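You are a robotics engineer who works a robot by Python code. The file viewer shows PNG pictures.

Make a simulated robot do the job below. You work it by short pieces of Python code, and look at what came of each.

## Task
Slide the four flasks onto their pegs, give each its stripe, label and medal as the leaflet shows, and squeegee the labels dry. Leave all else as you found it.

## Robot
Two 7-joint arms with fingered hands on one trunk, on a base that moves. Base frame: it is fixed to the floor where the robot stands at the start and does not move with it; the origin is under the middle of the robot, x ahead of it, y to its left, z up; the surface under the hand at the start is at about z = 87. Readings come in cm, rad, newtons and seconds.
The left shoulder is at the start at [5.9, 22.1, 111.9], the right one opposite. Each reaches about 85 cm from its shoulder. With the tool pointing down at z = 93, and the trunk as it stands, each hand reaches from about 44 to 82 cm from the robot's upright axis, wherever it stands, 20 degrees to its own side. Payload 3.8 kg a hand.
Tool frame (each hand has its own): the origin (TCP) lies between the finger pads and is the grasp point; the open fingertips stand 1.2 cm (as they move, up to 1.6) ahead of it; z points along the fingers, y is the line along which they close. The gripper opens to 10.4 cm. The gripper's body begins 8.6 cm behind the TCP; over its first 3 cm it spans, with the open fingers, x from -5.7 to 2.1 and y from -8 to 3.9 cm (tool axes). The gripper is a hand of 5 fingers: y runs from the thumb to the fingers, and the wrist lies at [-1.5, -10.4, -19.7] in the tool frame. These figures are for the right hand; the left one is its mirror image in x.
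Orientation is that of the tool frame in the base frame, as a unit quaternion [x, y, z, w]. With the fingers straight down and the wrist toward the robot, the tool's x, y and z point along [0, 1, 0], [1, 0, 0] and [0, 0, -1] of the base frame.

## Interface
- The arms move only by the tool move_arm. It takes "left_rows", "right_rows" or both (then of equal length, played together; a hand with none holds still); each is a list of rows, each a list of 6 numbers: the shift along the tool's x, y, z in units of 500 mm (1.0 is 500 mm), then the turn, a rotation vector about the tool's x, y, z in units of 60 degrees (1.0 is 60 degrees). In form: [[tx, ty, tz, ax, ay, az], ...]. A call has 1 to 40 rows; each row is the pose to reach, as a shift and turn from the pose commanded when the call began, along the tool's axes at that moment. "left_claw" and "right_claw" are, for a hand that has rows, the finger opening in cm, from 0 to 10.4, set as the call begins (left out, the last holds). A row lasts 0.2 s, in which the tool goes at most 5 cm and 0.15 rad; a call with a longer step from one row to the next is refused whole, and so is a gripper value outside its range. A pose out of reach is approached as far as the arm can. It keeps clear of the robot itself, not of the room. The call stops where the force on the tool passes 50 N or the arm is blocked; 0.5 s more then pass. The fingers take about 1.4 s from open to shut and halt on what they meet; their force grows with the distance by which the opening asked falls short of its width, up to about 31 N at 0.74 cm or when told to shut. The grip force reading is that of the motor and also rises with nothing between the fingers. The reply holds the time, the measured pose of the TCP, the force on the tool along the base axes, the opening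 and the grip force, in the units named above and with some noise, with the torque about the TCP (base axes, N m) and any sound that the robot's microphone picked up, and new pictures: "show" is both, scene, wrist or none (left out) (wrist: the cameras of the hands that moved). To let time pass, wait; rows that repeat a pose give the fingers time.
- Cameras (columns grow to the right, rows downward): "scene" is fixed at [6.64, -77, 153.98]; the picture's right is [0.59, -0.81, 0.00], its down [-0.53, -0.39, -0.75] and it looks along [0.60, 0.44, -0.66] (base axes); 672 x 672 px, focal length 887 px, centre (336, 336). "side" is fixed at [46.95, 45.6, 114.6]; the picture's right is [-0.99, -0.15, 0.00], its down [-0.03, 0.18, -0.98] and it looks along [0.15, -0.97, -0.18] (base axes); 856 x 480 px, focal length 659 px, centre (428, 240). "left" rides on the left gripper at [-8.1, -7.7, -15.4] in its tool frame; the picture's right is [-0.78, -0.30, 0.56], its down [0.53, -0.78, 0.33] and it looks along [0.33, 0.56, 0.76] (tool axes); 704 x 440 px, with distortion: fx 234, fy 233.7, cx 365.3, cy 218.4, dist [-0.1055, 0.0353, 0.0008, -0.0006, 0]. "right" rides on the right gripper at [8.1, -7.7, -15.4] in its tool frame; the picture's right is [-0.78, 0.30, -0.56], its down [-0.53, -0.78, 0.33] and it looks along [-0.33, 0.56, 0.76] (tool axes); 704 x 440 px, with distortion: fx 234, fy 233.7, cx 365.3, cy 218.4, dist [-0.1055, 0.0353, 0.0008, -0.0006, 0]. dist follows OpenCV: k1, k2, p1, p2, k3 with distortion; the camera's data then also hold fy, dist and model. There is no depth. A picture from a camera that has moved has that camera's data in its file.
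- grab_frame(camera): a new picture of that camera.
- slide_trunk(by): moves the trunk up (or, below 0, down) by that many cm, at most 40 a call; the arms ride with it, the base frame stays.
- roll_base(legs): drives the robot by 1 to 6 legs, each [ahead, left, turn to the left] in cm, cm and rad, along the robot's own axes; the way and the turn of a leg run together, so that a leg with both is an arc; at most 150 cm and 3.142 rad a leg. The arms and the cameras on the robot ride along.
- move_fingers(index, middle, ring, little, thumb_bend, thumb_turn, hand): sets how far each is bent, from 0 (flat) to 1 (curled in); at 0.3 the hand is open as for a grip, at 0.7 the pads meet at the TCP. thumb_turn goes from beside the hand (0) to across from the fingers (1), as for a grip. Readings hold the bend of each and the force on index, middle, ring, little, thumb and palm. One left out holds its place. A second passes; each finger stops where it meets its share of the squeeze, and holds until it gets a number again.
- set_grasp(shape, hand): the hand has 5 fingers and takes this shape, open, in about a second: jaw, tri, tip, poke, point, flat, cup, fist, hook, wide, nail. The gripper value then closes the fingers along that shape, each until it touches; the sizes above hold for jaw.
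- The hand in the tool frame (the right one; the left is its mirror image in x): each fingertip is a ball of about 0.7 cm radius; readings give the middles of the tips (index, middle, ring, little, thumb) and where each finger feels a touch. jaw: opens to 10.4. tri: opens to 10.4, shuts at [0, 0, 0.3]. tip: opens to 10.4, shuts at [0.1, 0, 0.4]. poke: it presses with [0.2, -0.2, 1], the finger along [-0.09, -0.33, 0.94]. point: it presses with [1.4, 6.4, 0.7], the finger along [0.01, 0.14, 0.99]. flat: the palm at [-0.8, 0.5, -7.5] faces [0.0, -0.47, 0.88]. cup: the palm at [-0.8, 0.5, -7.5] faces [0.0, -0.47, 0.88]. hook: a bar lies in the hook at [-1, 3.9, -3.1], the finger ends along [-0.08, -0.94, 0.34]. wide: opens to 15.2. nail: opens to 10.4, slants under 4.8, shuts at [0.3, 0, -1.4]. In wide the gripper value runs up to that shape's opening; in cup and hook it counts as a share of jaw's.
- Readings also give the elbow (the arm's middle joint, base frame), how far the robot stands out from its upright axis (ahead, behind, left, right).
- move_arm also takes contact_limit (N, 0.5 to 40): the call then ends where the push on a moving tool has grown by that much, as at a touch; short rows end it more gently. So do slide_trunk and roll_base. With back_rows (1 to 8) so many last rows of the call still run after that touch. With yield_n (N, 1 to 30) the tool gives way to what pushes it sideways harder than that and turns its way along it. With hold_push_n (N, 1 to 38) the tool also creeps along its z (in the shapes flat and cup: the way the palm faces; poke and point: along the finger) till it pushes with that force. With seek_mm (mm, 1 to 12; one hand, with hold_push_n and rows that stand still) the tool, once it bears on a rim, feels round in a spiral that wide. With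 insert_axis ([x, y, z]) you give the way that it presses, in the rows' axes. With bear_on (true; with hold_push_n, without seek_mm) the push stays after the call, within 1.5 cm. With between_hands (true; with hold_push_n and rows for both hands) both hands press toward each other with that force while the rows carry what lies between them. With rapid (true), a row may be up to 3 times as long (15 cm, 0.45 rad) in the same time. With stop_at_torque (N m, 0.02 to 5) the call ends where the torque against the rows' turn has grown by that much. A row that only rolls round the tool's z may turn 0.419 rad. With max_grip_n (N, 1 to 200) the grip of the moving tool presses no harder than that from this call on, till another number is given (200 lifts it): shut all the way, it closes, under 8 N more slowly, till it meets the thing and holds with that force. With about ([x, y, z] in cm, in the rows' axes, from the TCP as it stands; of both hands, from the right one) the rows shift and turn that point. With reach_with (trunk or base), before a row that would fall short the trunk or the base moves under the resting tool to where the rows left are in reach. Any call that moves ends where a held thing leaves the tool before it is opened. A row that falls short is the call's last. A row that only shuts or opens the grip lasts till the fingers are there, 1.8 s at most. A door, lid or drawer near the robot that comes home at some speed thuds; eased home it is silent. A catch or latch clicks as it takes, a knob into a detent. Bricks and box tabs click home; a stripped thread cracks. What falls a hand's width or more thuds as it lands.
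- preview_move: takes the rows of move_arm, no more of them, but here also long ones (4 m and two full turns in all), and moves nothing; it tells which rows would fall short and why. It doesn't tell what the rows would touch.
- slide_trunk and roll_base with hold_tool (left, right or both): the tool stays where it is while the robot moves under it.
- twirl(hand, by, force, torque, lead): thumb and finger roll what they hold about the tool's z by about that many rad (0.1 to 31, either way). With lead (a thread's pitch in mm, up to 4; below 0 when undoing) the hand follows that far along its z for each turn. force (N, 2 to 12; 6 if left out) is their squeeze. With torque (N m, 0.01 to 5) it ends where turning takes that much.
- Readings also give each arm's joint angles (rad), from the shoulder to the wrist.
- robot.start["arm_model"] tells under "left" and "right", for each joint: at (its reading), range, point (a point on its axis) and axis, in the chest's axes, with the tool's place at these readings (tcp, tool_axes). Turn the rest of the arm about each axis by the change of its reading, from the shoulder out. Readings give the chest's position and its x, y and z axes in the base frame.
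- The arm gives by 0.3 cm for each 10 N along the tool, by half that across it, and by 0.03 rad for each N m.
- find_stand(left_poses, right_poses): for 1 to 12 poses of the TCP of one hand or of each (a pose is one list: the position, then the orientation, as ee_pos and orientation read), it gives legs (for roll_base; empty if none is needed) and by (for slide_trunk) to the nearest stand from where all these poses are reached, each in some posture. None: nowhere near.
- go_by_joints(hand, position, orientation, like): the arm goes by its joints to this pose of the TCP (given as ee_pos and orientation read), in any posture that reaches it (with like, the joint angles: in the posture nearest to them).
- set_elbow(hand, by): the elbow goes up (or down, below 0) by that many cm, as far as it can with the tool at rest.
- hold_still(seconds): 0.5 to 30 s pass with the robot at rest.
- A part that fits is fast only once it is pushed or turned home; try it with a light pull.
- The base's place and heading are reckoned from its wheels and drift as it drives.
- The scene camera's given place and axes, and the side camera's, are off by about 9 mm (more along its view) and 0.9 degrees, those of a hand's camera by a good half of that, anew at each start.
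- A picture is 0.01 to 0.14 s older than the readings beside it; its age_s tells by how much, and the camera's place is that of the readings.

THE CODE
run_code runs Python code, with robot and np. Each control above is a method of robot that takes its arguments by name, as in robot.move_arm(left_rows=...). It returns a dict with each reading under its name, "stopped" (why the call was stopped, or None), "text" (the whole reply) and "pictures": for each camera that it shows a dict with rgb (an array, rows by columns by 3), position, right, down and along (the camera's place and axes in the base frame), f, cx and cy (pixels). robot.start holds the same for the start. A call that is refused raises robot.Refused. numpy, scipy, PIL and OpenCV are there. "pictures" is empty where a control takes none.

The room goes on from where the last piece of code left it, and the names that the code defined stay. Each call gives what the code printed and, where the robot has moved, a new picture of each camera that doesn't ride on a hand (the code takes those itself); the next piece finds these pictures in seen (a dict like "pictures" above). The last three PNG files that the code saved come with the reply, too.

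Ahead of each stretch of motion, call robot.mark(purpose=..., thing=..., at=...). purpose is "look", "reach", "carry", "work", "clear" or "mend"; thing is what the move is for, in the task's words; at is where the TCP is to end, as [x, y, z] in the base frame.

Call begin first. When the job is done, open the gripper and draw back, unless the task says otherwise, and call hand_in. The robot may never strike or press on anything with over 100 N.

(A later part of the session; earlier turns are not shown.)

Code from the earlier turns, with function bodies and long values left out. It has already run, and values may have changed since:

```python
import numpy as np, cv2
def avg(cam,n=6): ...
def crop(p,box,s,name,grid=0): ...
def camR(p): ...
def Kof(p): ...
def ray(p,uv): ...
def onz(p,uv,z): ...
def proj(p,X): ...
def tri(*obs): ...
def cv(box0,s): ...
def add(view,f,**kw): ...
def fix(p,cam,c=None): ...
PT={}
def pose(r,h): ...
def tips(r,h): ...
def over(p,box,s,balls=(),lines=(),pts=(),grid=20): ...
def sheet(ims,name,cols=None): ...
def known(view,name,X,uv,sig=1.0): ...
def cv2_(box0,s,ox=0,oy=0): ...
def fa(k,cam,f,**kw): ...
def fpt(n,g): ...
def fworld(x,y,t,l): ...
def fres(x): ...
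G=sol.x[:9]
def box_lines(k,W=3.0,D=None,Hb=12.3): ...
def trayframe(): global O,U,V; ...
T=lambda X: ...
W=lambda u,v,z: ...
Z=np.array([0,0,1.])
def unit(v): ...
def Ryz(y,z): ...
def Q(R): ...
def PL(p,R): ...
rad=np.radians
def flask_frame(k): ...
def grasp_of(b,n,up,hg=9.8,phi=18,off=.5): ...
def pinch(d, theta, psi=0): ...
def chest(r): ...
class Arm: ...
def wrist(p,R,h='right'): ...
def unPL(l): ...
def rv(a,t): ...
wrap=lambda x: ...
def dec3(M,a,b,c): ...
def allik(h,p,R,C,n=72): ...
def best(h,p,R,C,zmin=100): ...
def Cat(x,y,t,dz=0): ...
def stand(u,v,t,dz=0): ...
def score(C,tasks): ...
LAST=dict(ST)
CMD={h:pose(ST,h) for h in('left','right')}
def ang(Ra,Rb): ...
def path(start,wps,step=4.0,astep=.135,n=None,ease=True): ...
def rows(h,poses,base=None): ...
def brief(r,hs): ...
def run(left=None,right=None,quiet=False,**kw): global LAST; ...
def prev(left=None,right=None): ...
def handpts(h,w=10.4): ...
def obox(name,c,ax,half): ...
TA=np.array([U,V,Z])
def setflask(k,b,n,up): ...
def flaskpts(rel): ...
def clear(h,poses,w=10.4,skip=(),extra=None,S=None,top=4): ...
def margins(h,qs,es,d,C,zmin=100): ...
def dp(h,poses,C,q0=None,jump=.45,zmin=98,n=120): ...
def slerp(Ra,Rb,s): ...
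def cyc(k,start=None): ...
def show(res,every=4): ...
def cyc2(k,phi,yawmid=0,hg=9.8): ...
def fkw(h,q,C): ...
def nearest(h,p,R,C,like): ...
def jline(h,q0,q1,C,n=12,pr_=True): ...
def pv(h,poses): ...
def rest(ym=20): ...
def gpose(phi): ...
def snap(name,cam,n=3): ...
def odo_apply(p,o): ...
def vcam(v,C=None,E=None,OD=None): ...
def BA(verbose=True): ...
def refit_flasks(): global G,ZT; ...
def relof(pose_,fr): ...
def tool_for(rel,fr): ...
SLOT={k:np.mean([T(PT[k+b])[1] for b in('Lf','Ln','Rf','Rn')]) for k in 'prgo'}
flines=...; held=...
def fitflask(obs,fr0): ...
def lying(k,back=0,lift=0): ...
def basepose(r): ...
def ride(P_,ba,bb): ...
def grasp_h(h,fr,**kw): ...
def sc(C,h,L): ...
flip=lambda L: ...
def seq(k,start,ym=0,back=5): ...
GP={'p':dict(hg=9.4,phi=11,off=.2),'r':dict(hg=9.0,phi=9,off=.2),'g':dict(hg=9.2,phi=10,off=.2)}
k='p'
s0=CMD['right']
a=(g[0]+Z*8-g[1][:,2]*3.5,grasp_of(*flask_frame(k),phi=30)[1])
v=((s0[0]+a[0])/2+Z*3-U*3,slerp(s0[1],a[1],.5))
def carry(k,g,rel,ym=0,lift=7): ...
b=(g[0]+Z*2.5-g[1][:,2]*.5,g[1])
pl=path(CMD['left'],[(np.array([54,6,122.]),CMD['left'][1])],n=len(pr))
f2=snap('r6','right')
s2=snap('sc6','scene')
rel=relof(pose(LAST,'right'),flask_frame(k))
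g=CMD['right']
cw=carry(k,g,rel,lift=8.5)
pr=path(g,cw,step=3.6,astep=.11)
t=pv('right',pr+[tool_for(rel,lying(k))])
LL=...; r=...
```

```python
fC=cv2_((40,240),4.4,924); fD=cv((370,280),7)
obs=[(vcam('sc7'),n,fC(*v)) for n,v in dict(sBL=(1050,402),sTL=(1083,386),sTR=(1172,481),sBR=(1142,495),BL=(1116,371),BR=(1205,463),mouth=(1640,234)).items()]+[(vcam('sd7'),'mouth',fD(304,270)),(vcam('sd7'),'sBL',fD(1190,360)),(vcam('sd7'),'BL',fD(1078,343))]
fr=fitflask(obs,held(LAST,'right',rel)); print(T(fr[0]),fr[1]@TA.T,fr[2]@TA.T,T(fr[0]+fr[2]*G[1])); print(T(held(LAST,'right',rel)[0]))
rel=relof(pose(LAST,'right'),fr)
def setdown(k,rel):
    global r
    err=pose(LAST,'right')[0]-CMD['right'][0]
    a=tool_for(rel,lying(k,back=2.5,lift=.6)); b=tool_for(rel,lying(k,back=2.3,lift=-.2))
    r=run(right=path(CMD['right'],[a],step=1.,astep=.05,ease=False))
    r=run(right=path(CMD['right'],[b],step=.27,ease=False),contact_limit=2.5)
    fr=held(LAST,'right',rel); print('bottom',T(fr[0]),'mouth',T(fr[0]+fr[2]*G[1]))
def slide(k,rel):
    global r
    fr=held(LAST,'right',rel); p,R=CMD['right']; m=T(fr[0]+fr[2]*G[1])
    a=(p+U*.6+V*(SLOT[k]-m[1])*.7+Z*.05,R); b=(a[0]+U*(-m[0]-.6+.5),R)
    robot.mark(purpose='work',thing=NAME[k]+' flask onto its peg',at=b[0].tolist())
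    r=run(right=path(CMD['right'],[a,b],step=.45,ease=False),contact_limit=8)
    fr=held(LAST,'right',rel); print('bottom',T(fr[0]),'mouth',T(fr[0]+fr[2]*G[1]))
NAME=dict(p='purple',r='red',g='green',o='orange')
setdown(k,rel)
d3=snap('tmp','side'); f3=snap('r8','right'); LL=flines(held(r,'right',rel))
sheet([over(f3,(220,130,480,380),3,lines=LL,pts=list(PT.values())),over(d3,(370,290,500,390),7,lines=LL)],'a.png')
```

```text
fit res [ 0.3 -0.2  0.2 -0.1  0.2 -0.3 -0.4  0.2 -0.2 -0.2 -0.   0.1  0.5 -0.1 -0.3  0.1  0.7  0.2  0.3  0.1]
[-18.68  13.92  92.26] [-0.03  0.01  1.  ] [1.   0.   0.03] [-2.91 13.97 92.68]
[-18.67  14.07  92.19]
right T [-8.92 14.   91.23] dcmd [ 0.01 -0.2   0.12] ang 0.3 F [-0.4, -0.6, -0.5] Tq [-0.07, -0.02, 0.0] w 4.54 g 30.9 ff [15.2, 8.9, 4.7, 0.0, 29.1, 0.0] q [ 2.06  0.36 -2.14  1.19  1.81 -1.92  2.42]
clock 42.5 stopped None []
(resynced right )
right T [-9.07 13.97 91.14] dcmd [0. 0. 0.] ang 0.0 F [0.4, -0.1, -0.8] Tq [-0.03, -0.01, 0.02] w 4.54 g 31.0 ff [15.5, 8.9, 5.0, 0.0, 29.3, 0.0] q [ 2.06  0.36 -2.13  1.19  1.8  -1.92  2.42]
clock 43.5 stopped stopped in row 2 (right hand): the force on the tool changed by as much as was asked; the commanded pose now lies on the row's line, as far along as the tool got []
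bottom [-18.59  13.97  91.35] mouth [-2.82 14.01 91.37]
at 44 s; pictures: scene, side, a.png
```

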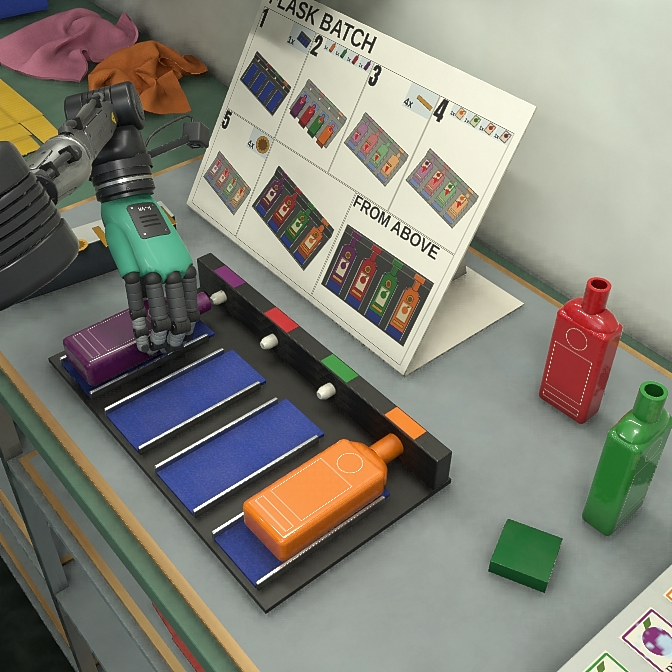

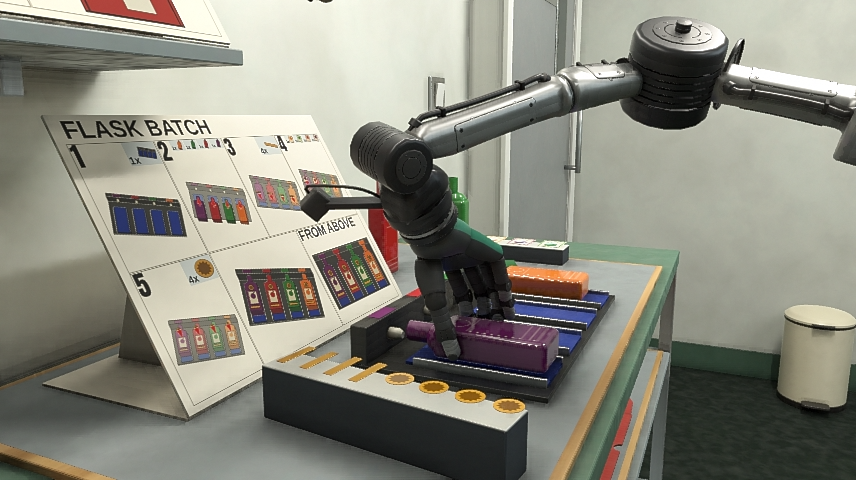

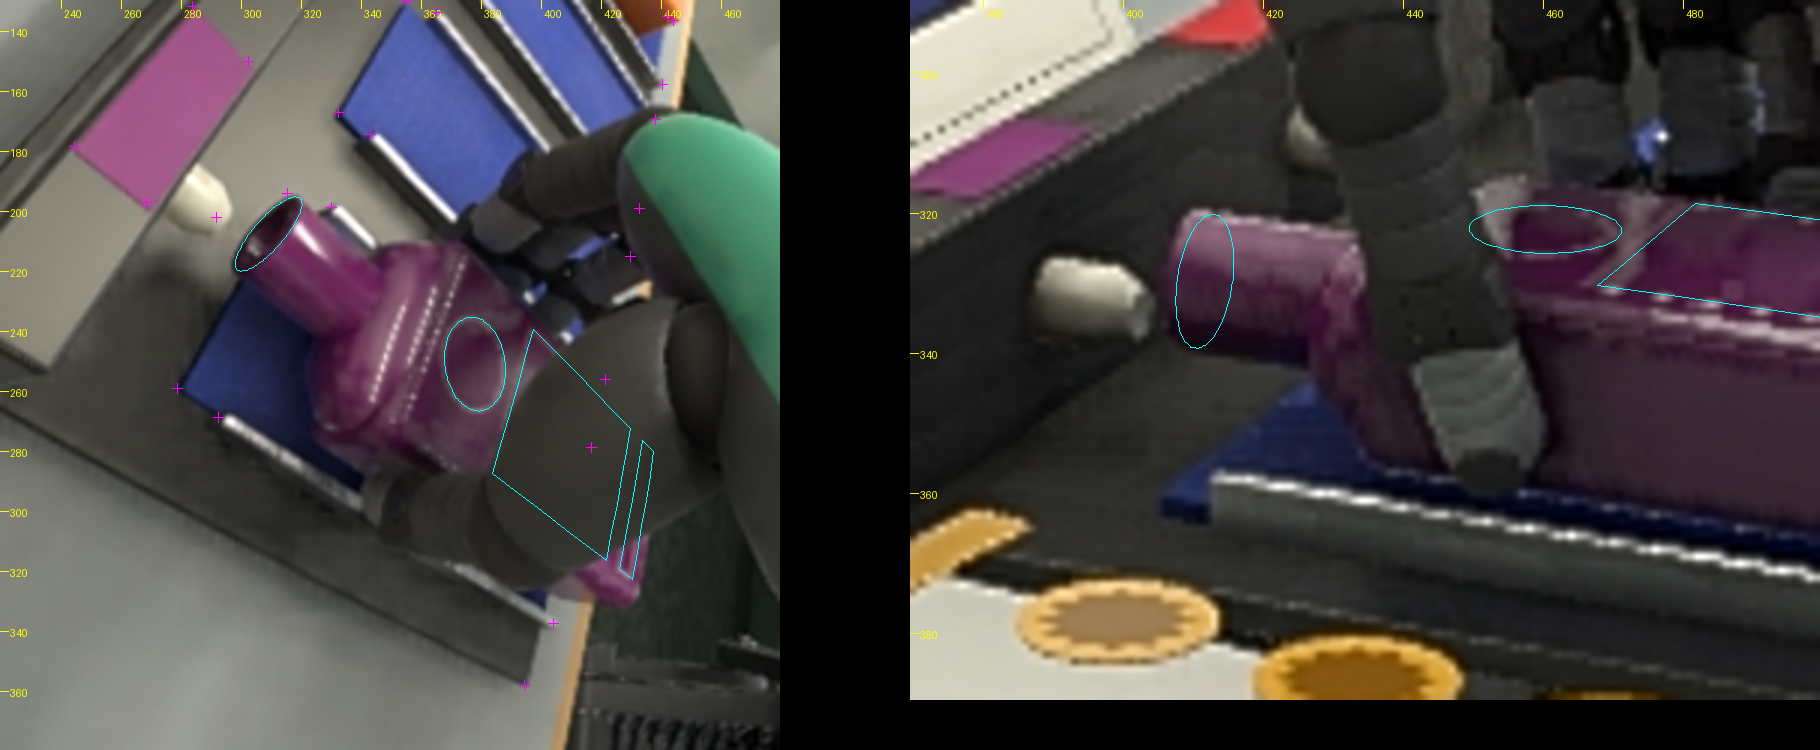

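```python
p,R=CMD['right']; fr=held(LAST,'right',rel)
dv=SLOT[k]-T(fr[0]+fr[2]*8)[1]+.1
r=run(right=path(CMD['right'],[(p+V*dv+U*.2-Z*.05,R),(p+V*dv+U*.35-Z*.8,R)],step=.22,ease=False),contact_limit=4)
fr=held(LAST,'right',rel); print('bottom',T(fr[0]),'mouth',T(fr[0]+fr[2]*G[1]),[T(t) for t in tips(r,'right')],r['right_touch'])
d3=snap('tmp','side'); f3=snap('r9','right'); LL=flines(fr)
sheet([over(f3,(220,130,480,380),3,lines=LL,pts=list(PT.values())),over(d3,(370,290,500,390),7,lines=LL)],'a.png')
```

```text
(resynced right )
right T [-8.73 14.37 91.09] dcmd [0. 0. 0.] ang 0.0 F [0.1, 0.6, -0.9] Tq [-0.03, -0.02, 0.0] w 4.53 g 31.6 ff [15.9, 8.9, 4.8, 0.0, 29.1, 0.0] q [ 2.05  0.35 -2.13  1.16  1.8  -1.92  2.41]
clock 45.1 stopped stopped in row 5 (right hand): the force on the tool changed by as much as was asked; the commanded pose now lies on the row's line, as far along as the tool got []
bottom [-18.25  14.34  91.28] mouth [-2.48 14.42 91.34] [array([-8.29, 11.12, 90.62]), array([-9.87, 11.02, 90.89]), array([-11.33,  10.97,  91.66]), array([-12.45,  10.4 ,  93.2 ]), array([-9.  , 17.68, 90.91])] [[0.5, 2.89, 0.41], [-1.08, 2.89, 0.37], [-2.82, 2.87, 0.06], None, [-0.1, -2.91, 0.27]]
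at 45 s; pictures: scene, side, a.png
```

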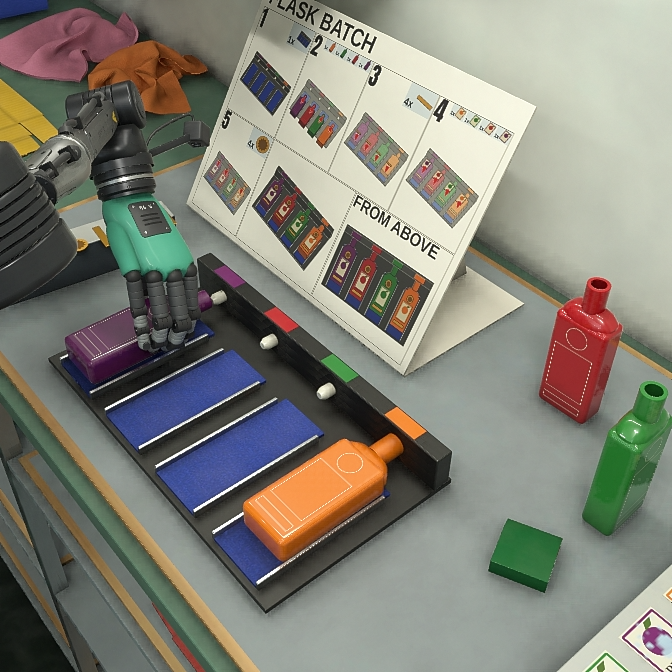

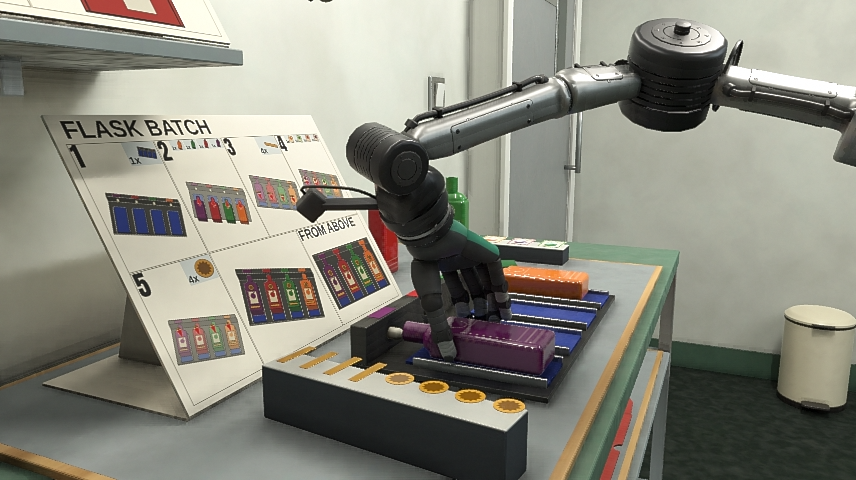

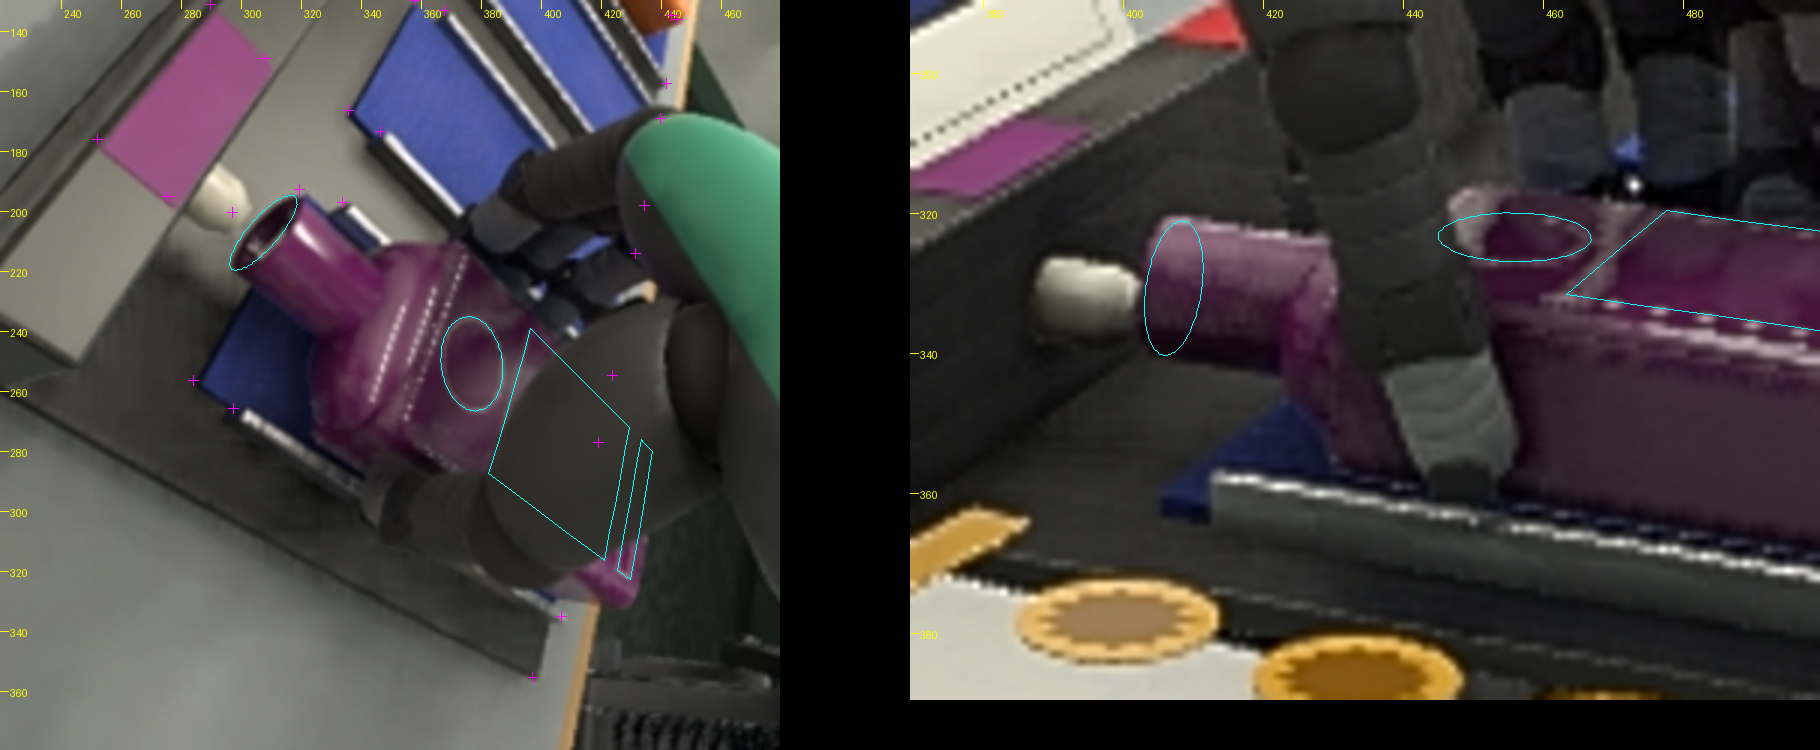

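```python
p,R=CMD['right']
robot.mark(purpose='mend',thing='purple flask',at=(p+Z*.35).tolist())
r=run(right=[(p-V*.1,R)],right_claw=6.3)
d3=snap('tmp','side'); s3=snap('tmp2','scene'); LL=flines(lying(k,back=2.25))
r=run(right=[(p-V*.15+Z*.35,R)]*2,right_claw=0); print(r['right_fingertips'])
d4=snap('tmp','side'); s4=snap('tmp2','scene'); f3=snap('r10','right')
sheet([over(d3,(370,290,570,390),4.5,lines=LL),over(d4,(370,290,570,390),4.5,lines=LL),over(s3,(40,270,250,400),4.3,lines=LL),over(s4,(40,270,250,400),4.3,lines=LL)],'a.png',2)
over(f3,(220,130,480,380),3,lines=LL,pts=list(PT.values())).save('b.png')
```

```text
right T [-8.71 14.25 91.13] dcmd [ 0.02 -0.02  0.04] ang 0.26 F [0.3, -0.3, -0.6] Tq [0.01, 0.03, 0.01] w 5.55 g 0.1 ff [0.5, 0.3, 0.1, 0.0, 0.8, 0.1] q [ 2.05  0.35 -2.13  1.17  1.8  -1.92  2.41]
clock 45.7 stopped None []
right T [-8.79 14.12 91.34] dcmd [-0.08 -0.08 -0.1 ] ang 0.23 F [0.3, 0.8, -1.5] Tq [-0.02, 0.0, 0.05] w 5.2 g 30.7 ff [8.0, 3.5, 2.6, 0.0, 13.9, 0.0] q [ 2.05  0.35 -2.13  1.16  1.8  -1.93  2.41]
clock 46.8 stopped None []
[[0.54, 3.32, 0.39], [-1.05, 3.37, 0.4], [-2.75, 3.31, 0.15], [-4.3, 3.15, -1.22], [-0.03, -3.35, 0.37]]
at 47 s; pictures: scene, side, a.png, b.png
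```

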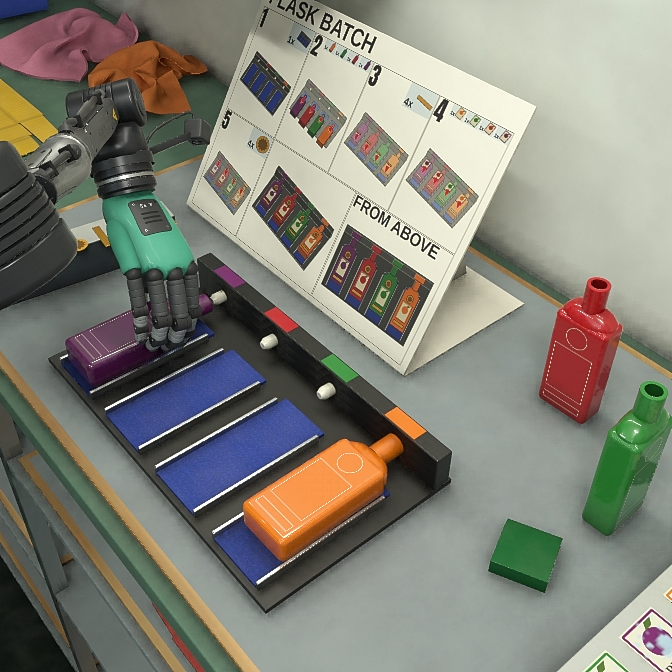

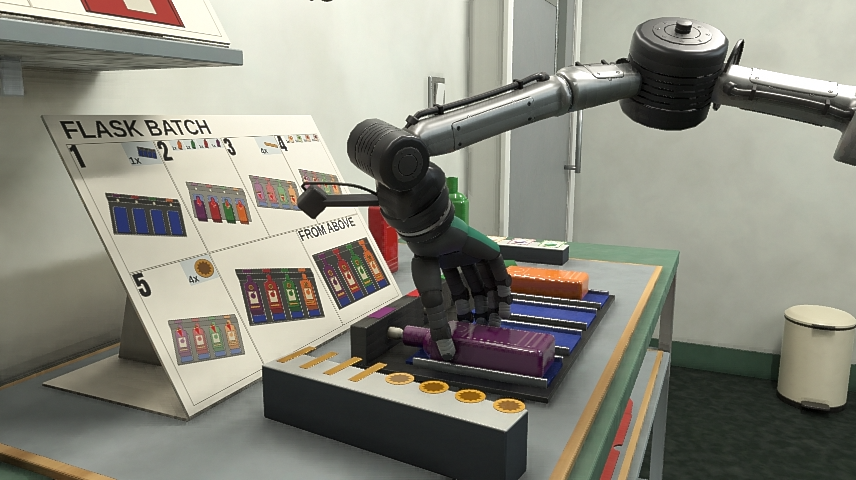

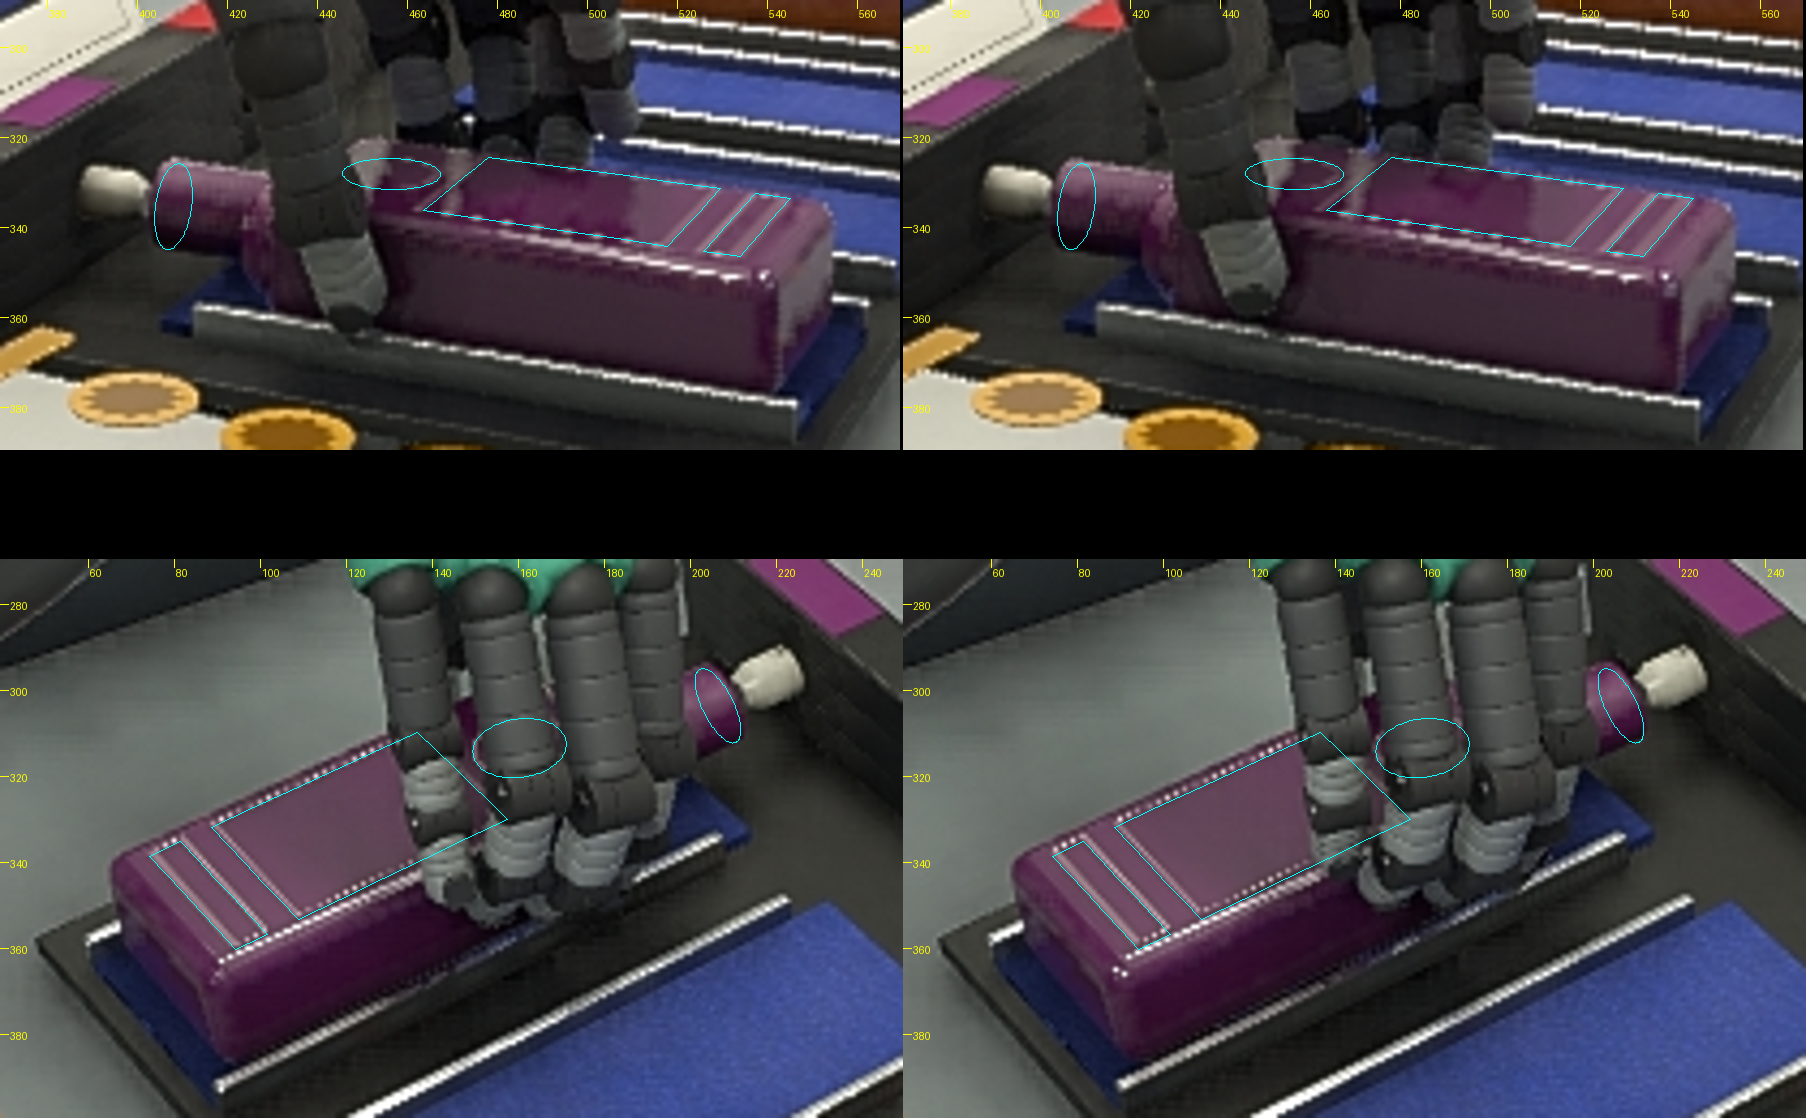

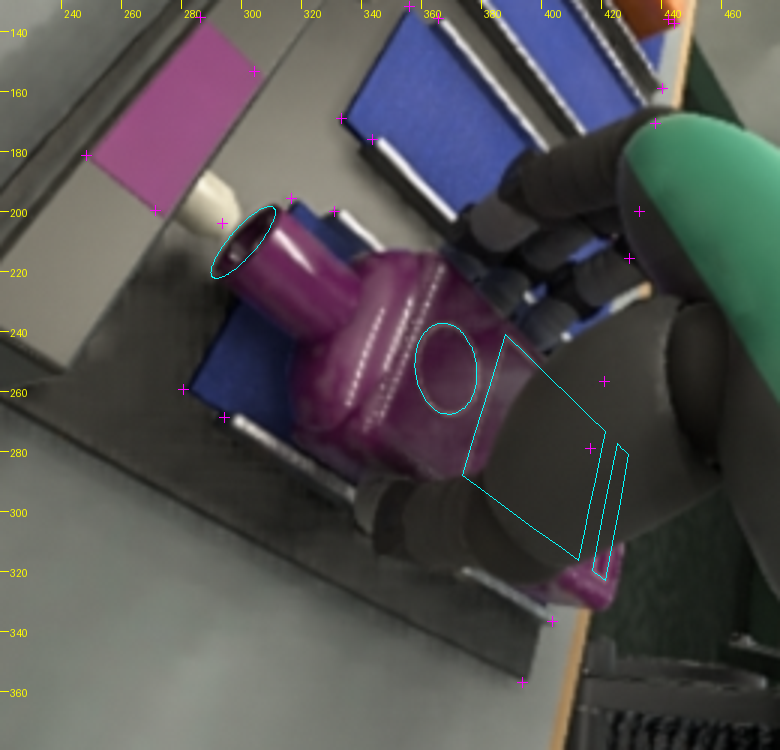

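```python
rel=relof(pose(LAST,'right'),lying(k,back=2.28,lift=.05))
slide(k,rel)
d4=snap('tmp','side'); s4=snap('tmp2','scene'); LL=flines(lying(k))
sheet([over(d4,(370,290,570,390),4.5,lines=LL),over(s4,(40,270,250,400),4.3,lines=LL)],'a.png',2)
```

```text
(resynced right )
right T [-6.43 14.21 91.3 ] dcmd [0. 0. 0.] ang 0.0 F [-3.9, 1.0, -1.9] Tq [0.01, -0.01, 0.02] w 4.44 g 30.5 ff [16.7, 9.4, 4.7, 0.1, 30.7, 0.0] q [ 2.01  0.29 -2.12  1.01  1.77 -1.94  2.31]
clock 48.8 stopped stopped in row 7 (right hand): the force on the tool changed by as much as was asked; the commanded pose now lies on the row's line, as far along as the tool got []
bottom [-15.92  14.3   90.76] mouth [-0.15 14.3  90.73]
at 49 s; pictures: scene, side, a.png
```

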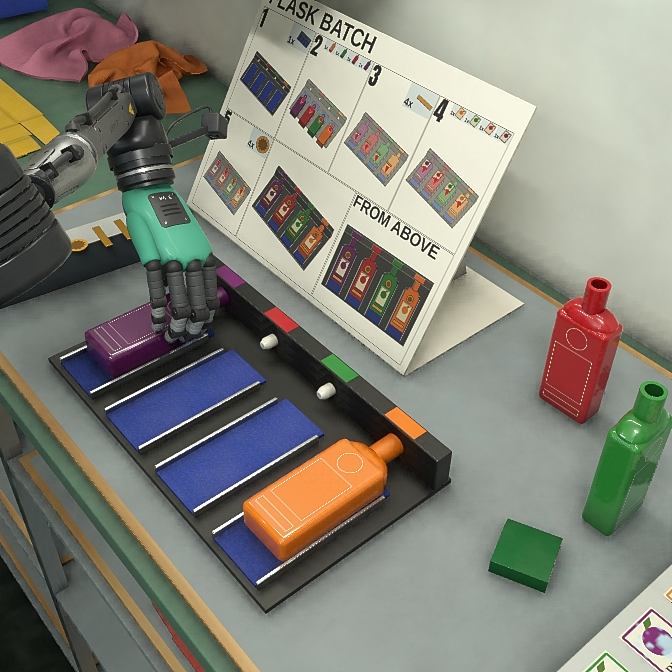

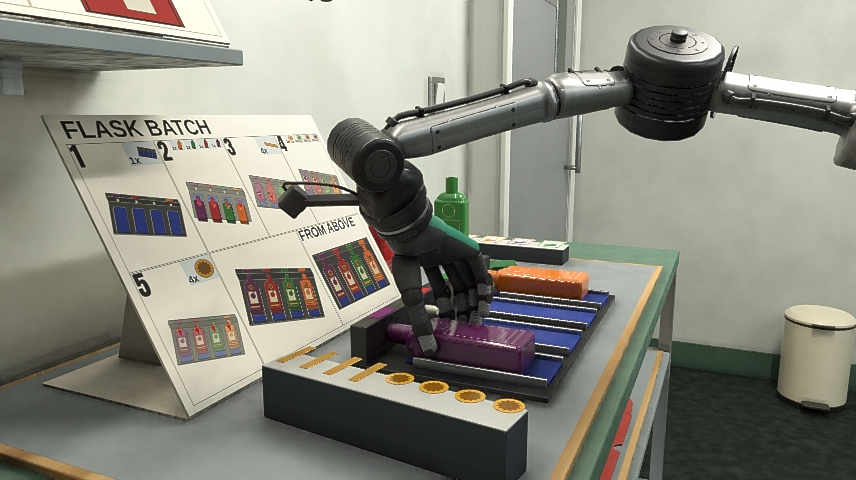

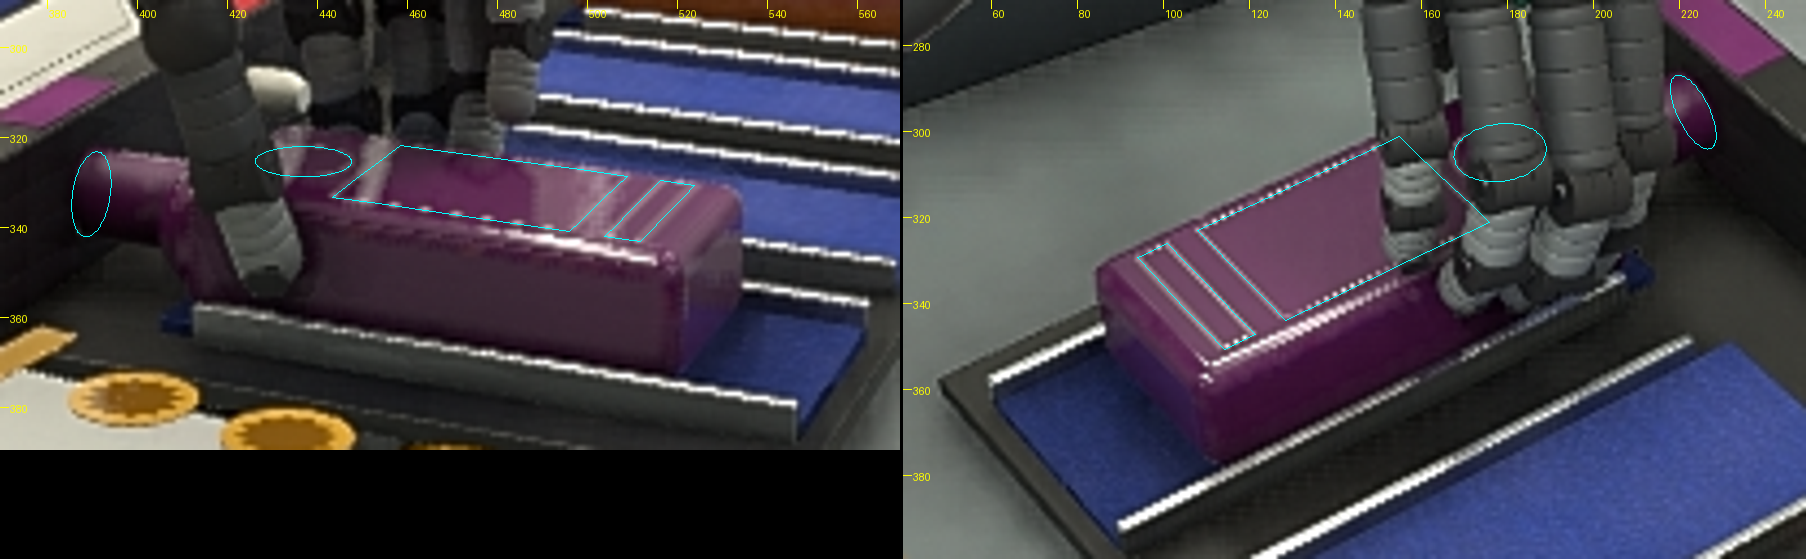

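```python
p,R=CMD['right']; setflask('p',*lying('p'))
GP['r']=dict(hg=9.0,phi=9,off=.75); k='r'; g=grasp_of(*flask_frame(k),**GP[k]); s0=CMD['right']
up=(p+Z*5-U*.3,R); a=(g[0]+Z*5-g[1][:,2]*7,grasp_of(*flask_frame(k),phi=22)[1]); b=(g[0]+Z*1.5-g[1][:,2]*1.5,g[1]); v=((up[0]+a[0])/2+Z*4-U*5,slerp(R,a[1],.5))
clear('right',path(s0,[up,v,a,b,g],step=1,astep=.04)[4:],9,top=6); pr=path(s0,[up,v,a,b,g]); t=pv('right',pr); print(t)
rel=relof(g,flask_frame(k)); cw=carry(k,g,rel,lift=8.5); cw[1]=(cw[1][0]-U*3,cw[1][1]); clear('right',path(g,cw,step=1,astep=.04)[2:],5.4,skip=('fr','nr'),extra=flaskpts(rel),top=6)
print(pv('right',[up,v,a,b,g]+cw+[tool_for(rel,lying(k))]))
if 'every row' in t:
    robot.mark(purpose='clear',thing='purple flask',at=up[0].tolist())
    r=run(right=[s0],right_claw=7.6,quiet=True)
    robot.mark(purpose='reach',thing='red flask',at=g[0].tolist())
    r=run(right=pr,right_claw=9)
    if r['stopped'] is None and np.linalg.norm(pose(r,'right')[0]-g[0])<.6:
        r=run(right=[g],right_claw=0); print(r['right_fingertips'])
    f2=snap('r11','right'); s2=snap('sc11','scene'); LL=flines(flask_frame(k))+flines(lying('p'))
    sheet([over(f2,(260,150,520,400),3,lines=LL),over(s2,(470,260,670,480),3.3,lines=LL),over(s2,(60,260,250,400),3.8,lines=LL)],'a.png')
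```

```text
clear right 56 rows [(0.45, 'wall', 55, (-1.5, -10.4, -19.7)), (0.94, 'fo', 55, (-1.5, -10.4, -19.7)), (1.11, 'fr', 55, (0.0, -4.8, -1.8)), (1.7, 'no', 55, (-1.5, -10.4, -19.7)), (2.58, 'fg', 47, (-2.8, 5.7, -3.0)), (3.09, 'fp', 0, (0.6, 5.2, 0.3))]
every row is in reach
clear right 57 rows [(0.94, 'tray', 56, (-8.1, -2.3, 3.2)), (2.48, 'table', 0, (-8.1, -2.3, 3.2)), (2.49, 'fp', 56, (0.0, -3.4, 0.2)), (2.85, 'wall', 0, (-1.5, -10.4, -19.7)), (3.4, 'fo', 0, (-1.5, -10.4, -19.7)), (3.99, 'fg', 0, (-4.3, 4.3, -7.2))]
every row is in reach
right T [ 18.21 -19.74  97.09] dcmd [0.09 0.01 0.14] ang 0.06 F [-0.5, -0.2, -0.2] Tq [-0.01, 0.0, -0.01] w 9.06 g 0.1 ff [0.0, 0.0, 0.0, 0.0, 0.2, 0.0] q [ 1.07  0.96 -0.86  1.11 -0.27 -0.89  3.02]
clock 54.5 stopped None []
right T [ 18.19 -19.74  97.08] dcmd [0.07 0.01 0.13] ang 0.06 F [0.0, -0.3, 0.8] Tq [-0.05, 0.05, 0.0] w 5.2 g 30.9 ff [11.0, 6.4, 2.3, 0.0, 19.8, 0.0] q [ 1.07  0.96 -0.87  1.1  -0.27 -0.88  3.02]
clock 56.4 stopped None []
[[0.57, 3.52, 0.4], [-1.06, 3.52, 0.47], [-2.69, 3.53, 0.01], [-4.28, 3.19, -1.24], [0.1, -3.21, 0.3]]
at 56 s; pictures: scene, side
```

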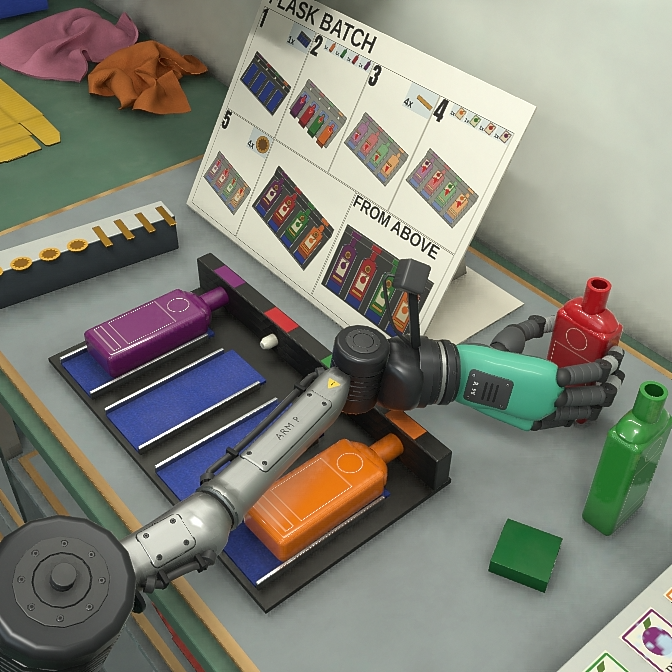

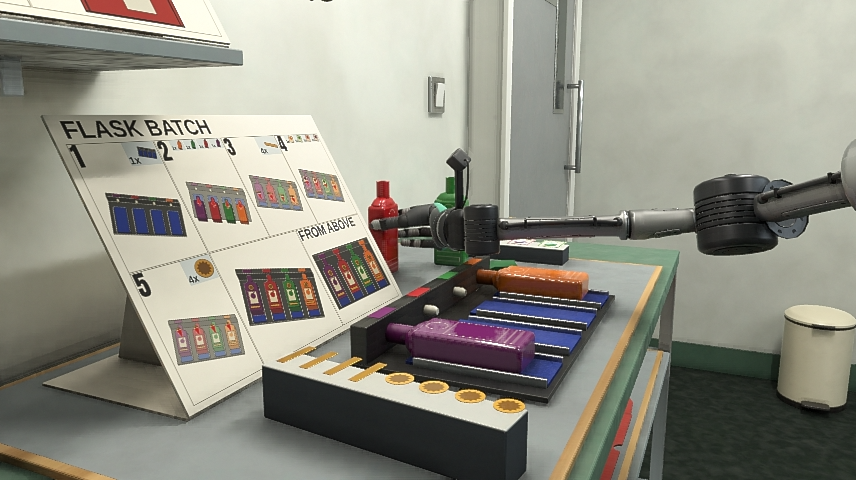

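```python
rel=relof(pose(LAST,'right'),flask_frame(k)); g=CMD['right']; cw=carry(k,g,rel,lift=8); cw[0]=(cw[0][0]-U*1.5,cw[0][1]); cw[1]=(cw[1][0]-U*3,cw[1][1])
pr=path(g,[(g[0]+Z*1.5,g[1])]+cw,step=3.6,astep=.11); clear('right',path(g,cw,step=1,astep=.04)[2:],5.4,skip=('fr','nr'),extra=flaskpts(rel),top=7); t=pv('right',pr+[tool_for(rel,lying(k))]); print(t)
if 'every row' in t:
    robot.mark(purpose='carry',thing='red flask',at=tool_for(rel,lying(k,back=2.4))[0].tolist())
    r=run(right=pr); print(r['right_fingertips'])
    f3=snap('r12','right'); s3=snap('sc12','scene'); d3=snap('sd12','side'); LL=flines(held(r,'right',rel))
    sheet([over(f3,(220,130,480,380),3.5,lines=LL,pts=list(PT.values())),over(s3,(85,290,295,460),4.4,lines=LL)],'a.png'); over(d3,(400,250,600,360),7,lines=LL).save('b.png')
```

```text
clear right 56 rows [(0.94, 'tray', 55, (-8.2, -2.3, 3.1)), (2.32, 'table', 0, (-8.2, 2.3, 3.1)), (2.46, 'fp', 55, (0.0, -3.4, 0.2)), (2.87, 'wall', 0, (-1.5, -10.4, -19.7)), (3.34, 'fo', 0, (-1.5, -10.4, -19.7)), (3.98, 'fg', 0, (-4.3, 4.3, -7.2)), (4.08, 'no', 0, (-1.5, -10.4, -19.7))]
every row is in reach
right T [-9.5   4.75 93.17] dcmd [-0.03 -0.01  0.25] ang 0.1 F [0.2, 0.0, -0.9] Tq [-0.01, -0.01, 0.0] w 4.5 g 30.9 ff [15.9, 9.8, 3.8, 0.0, 29.8, 0.0] q [ 2.2   0.65 -2.19  1.49  1.69 -1.89  2.44]
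clock 61.1 stopped None []
[[0.6, 3.36, 0.35], [-1.25, 3.39, 0.42], [-2.75, 3.52, 0.09], [-4.25, 2.96, -1.19], [0.03, -3.15, 0.28]]
at 61 s; pictures: scene, side, a.png, b.png
```

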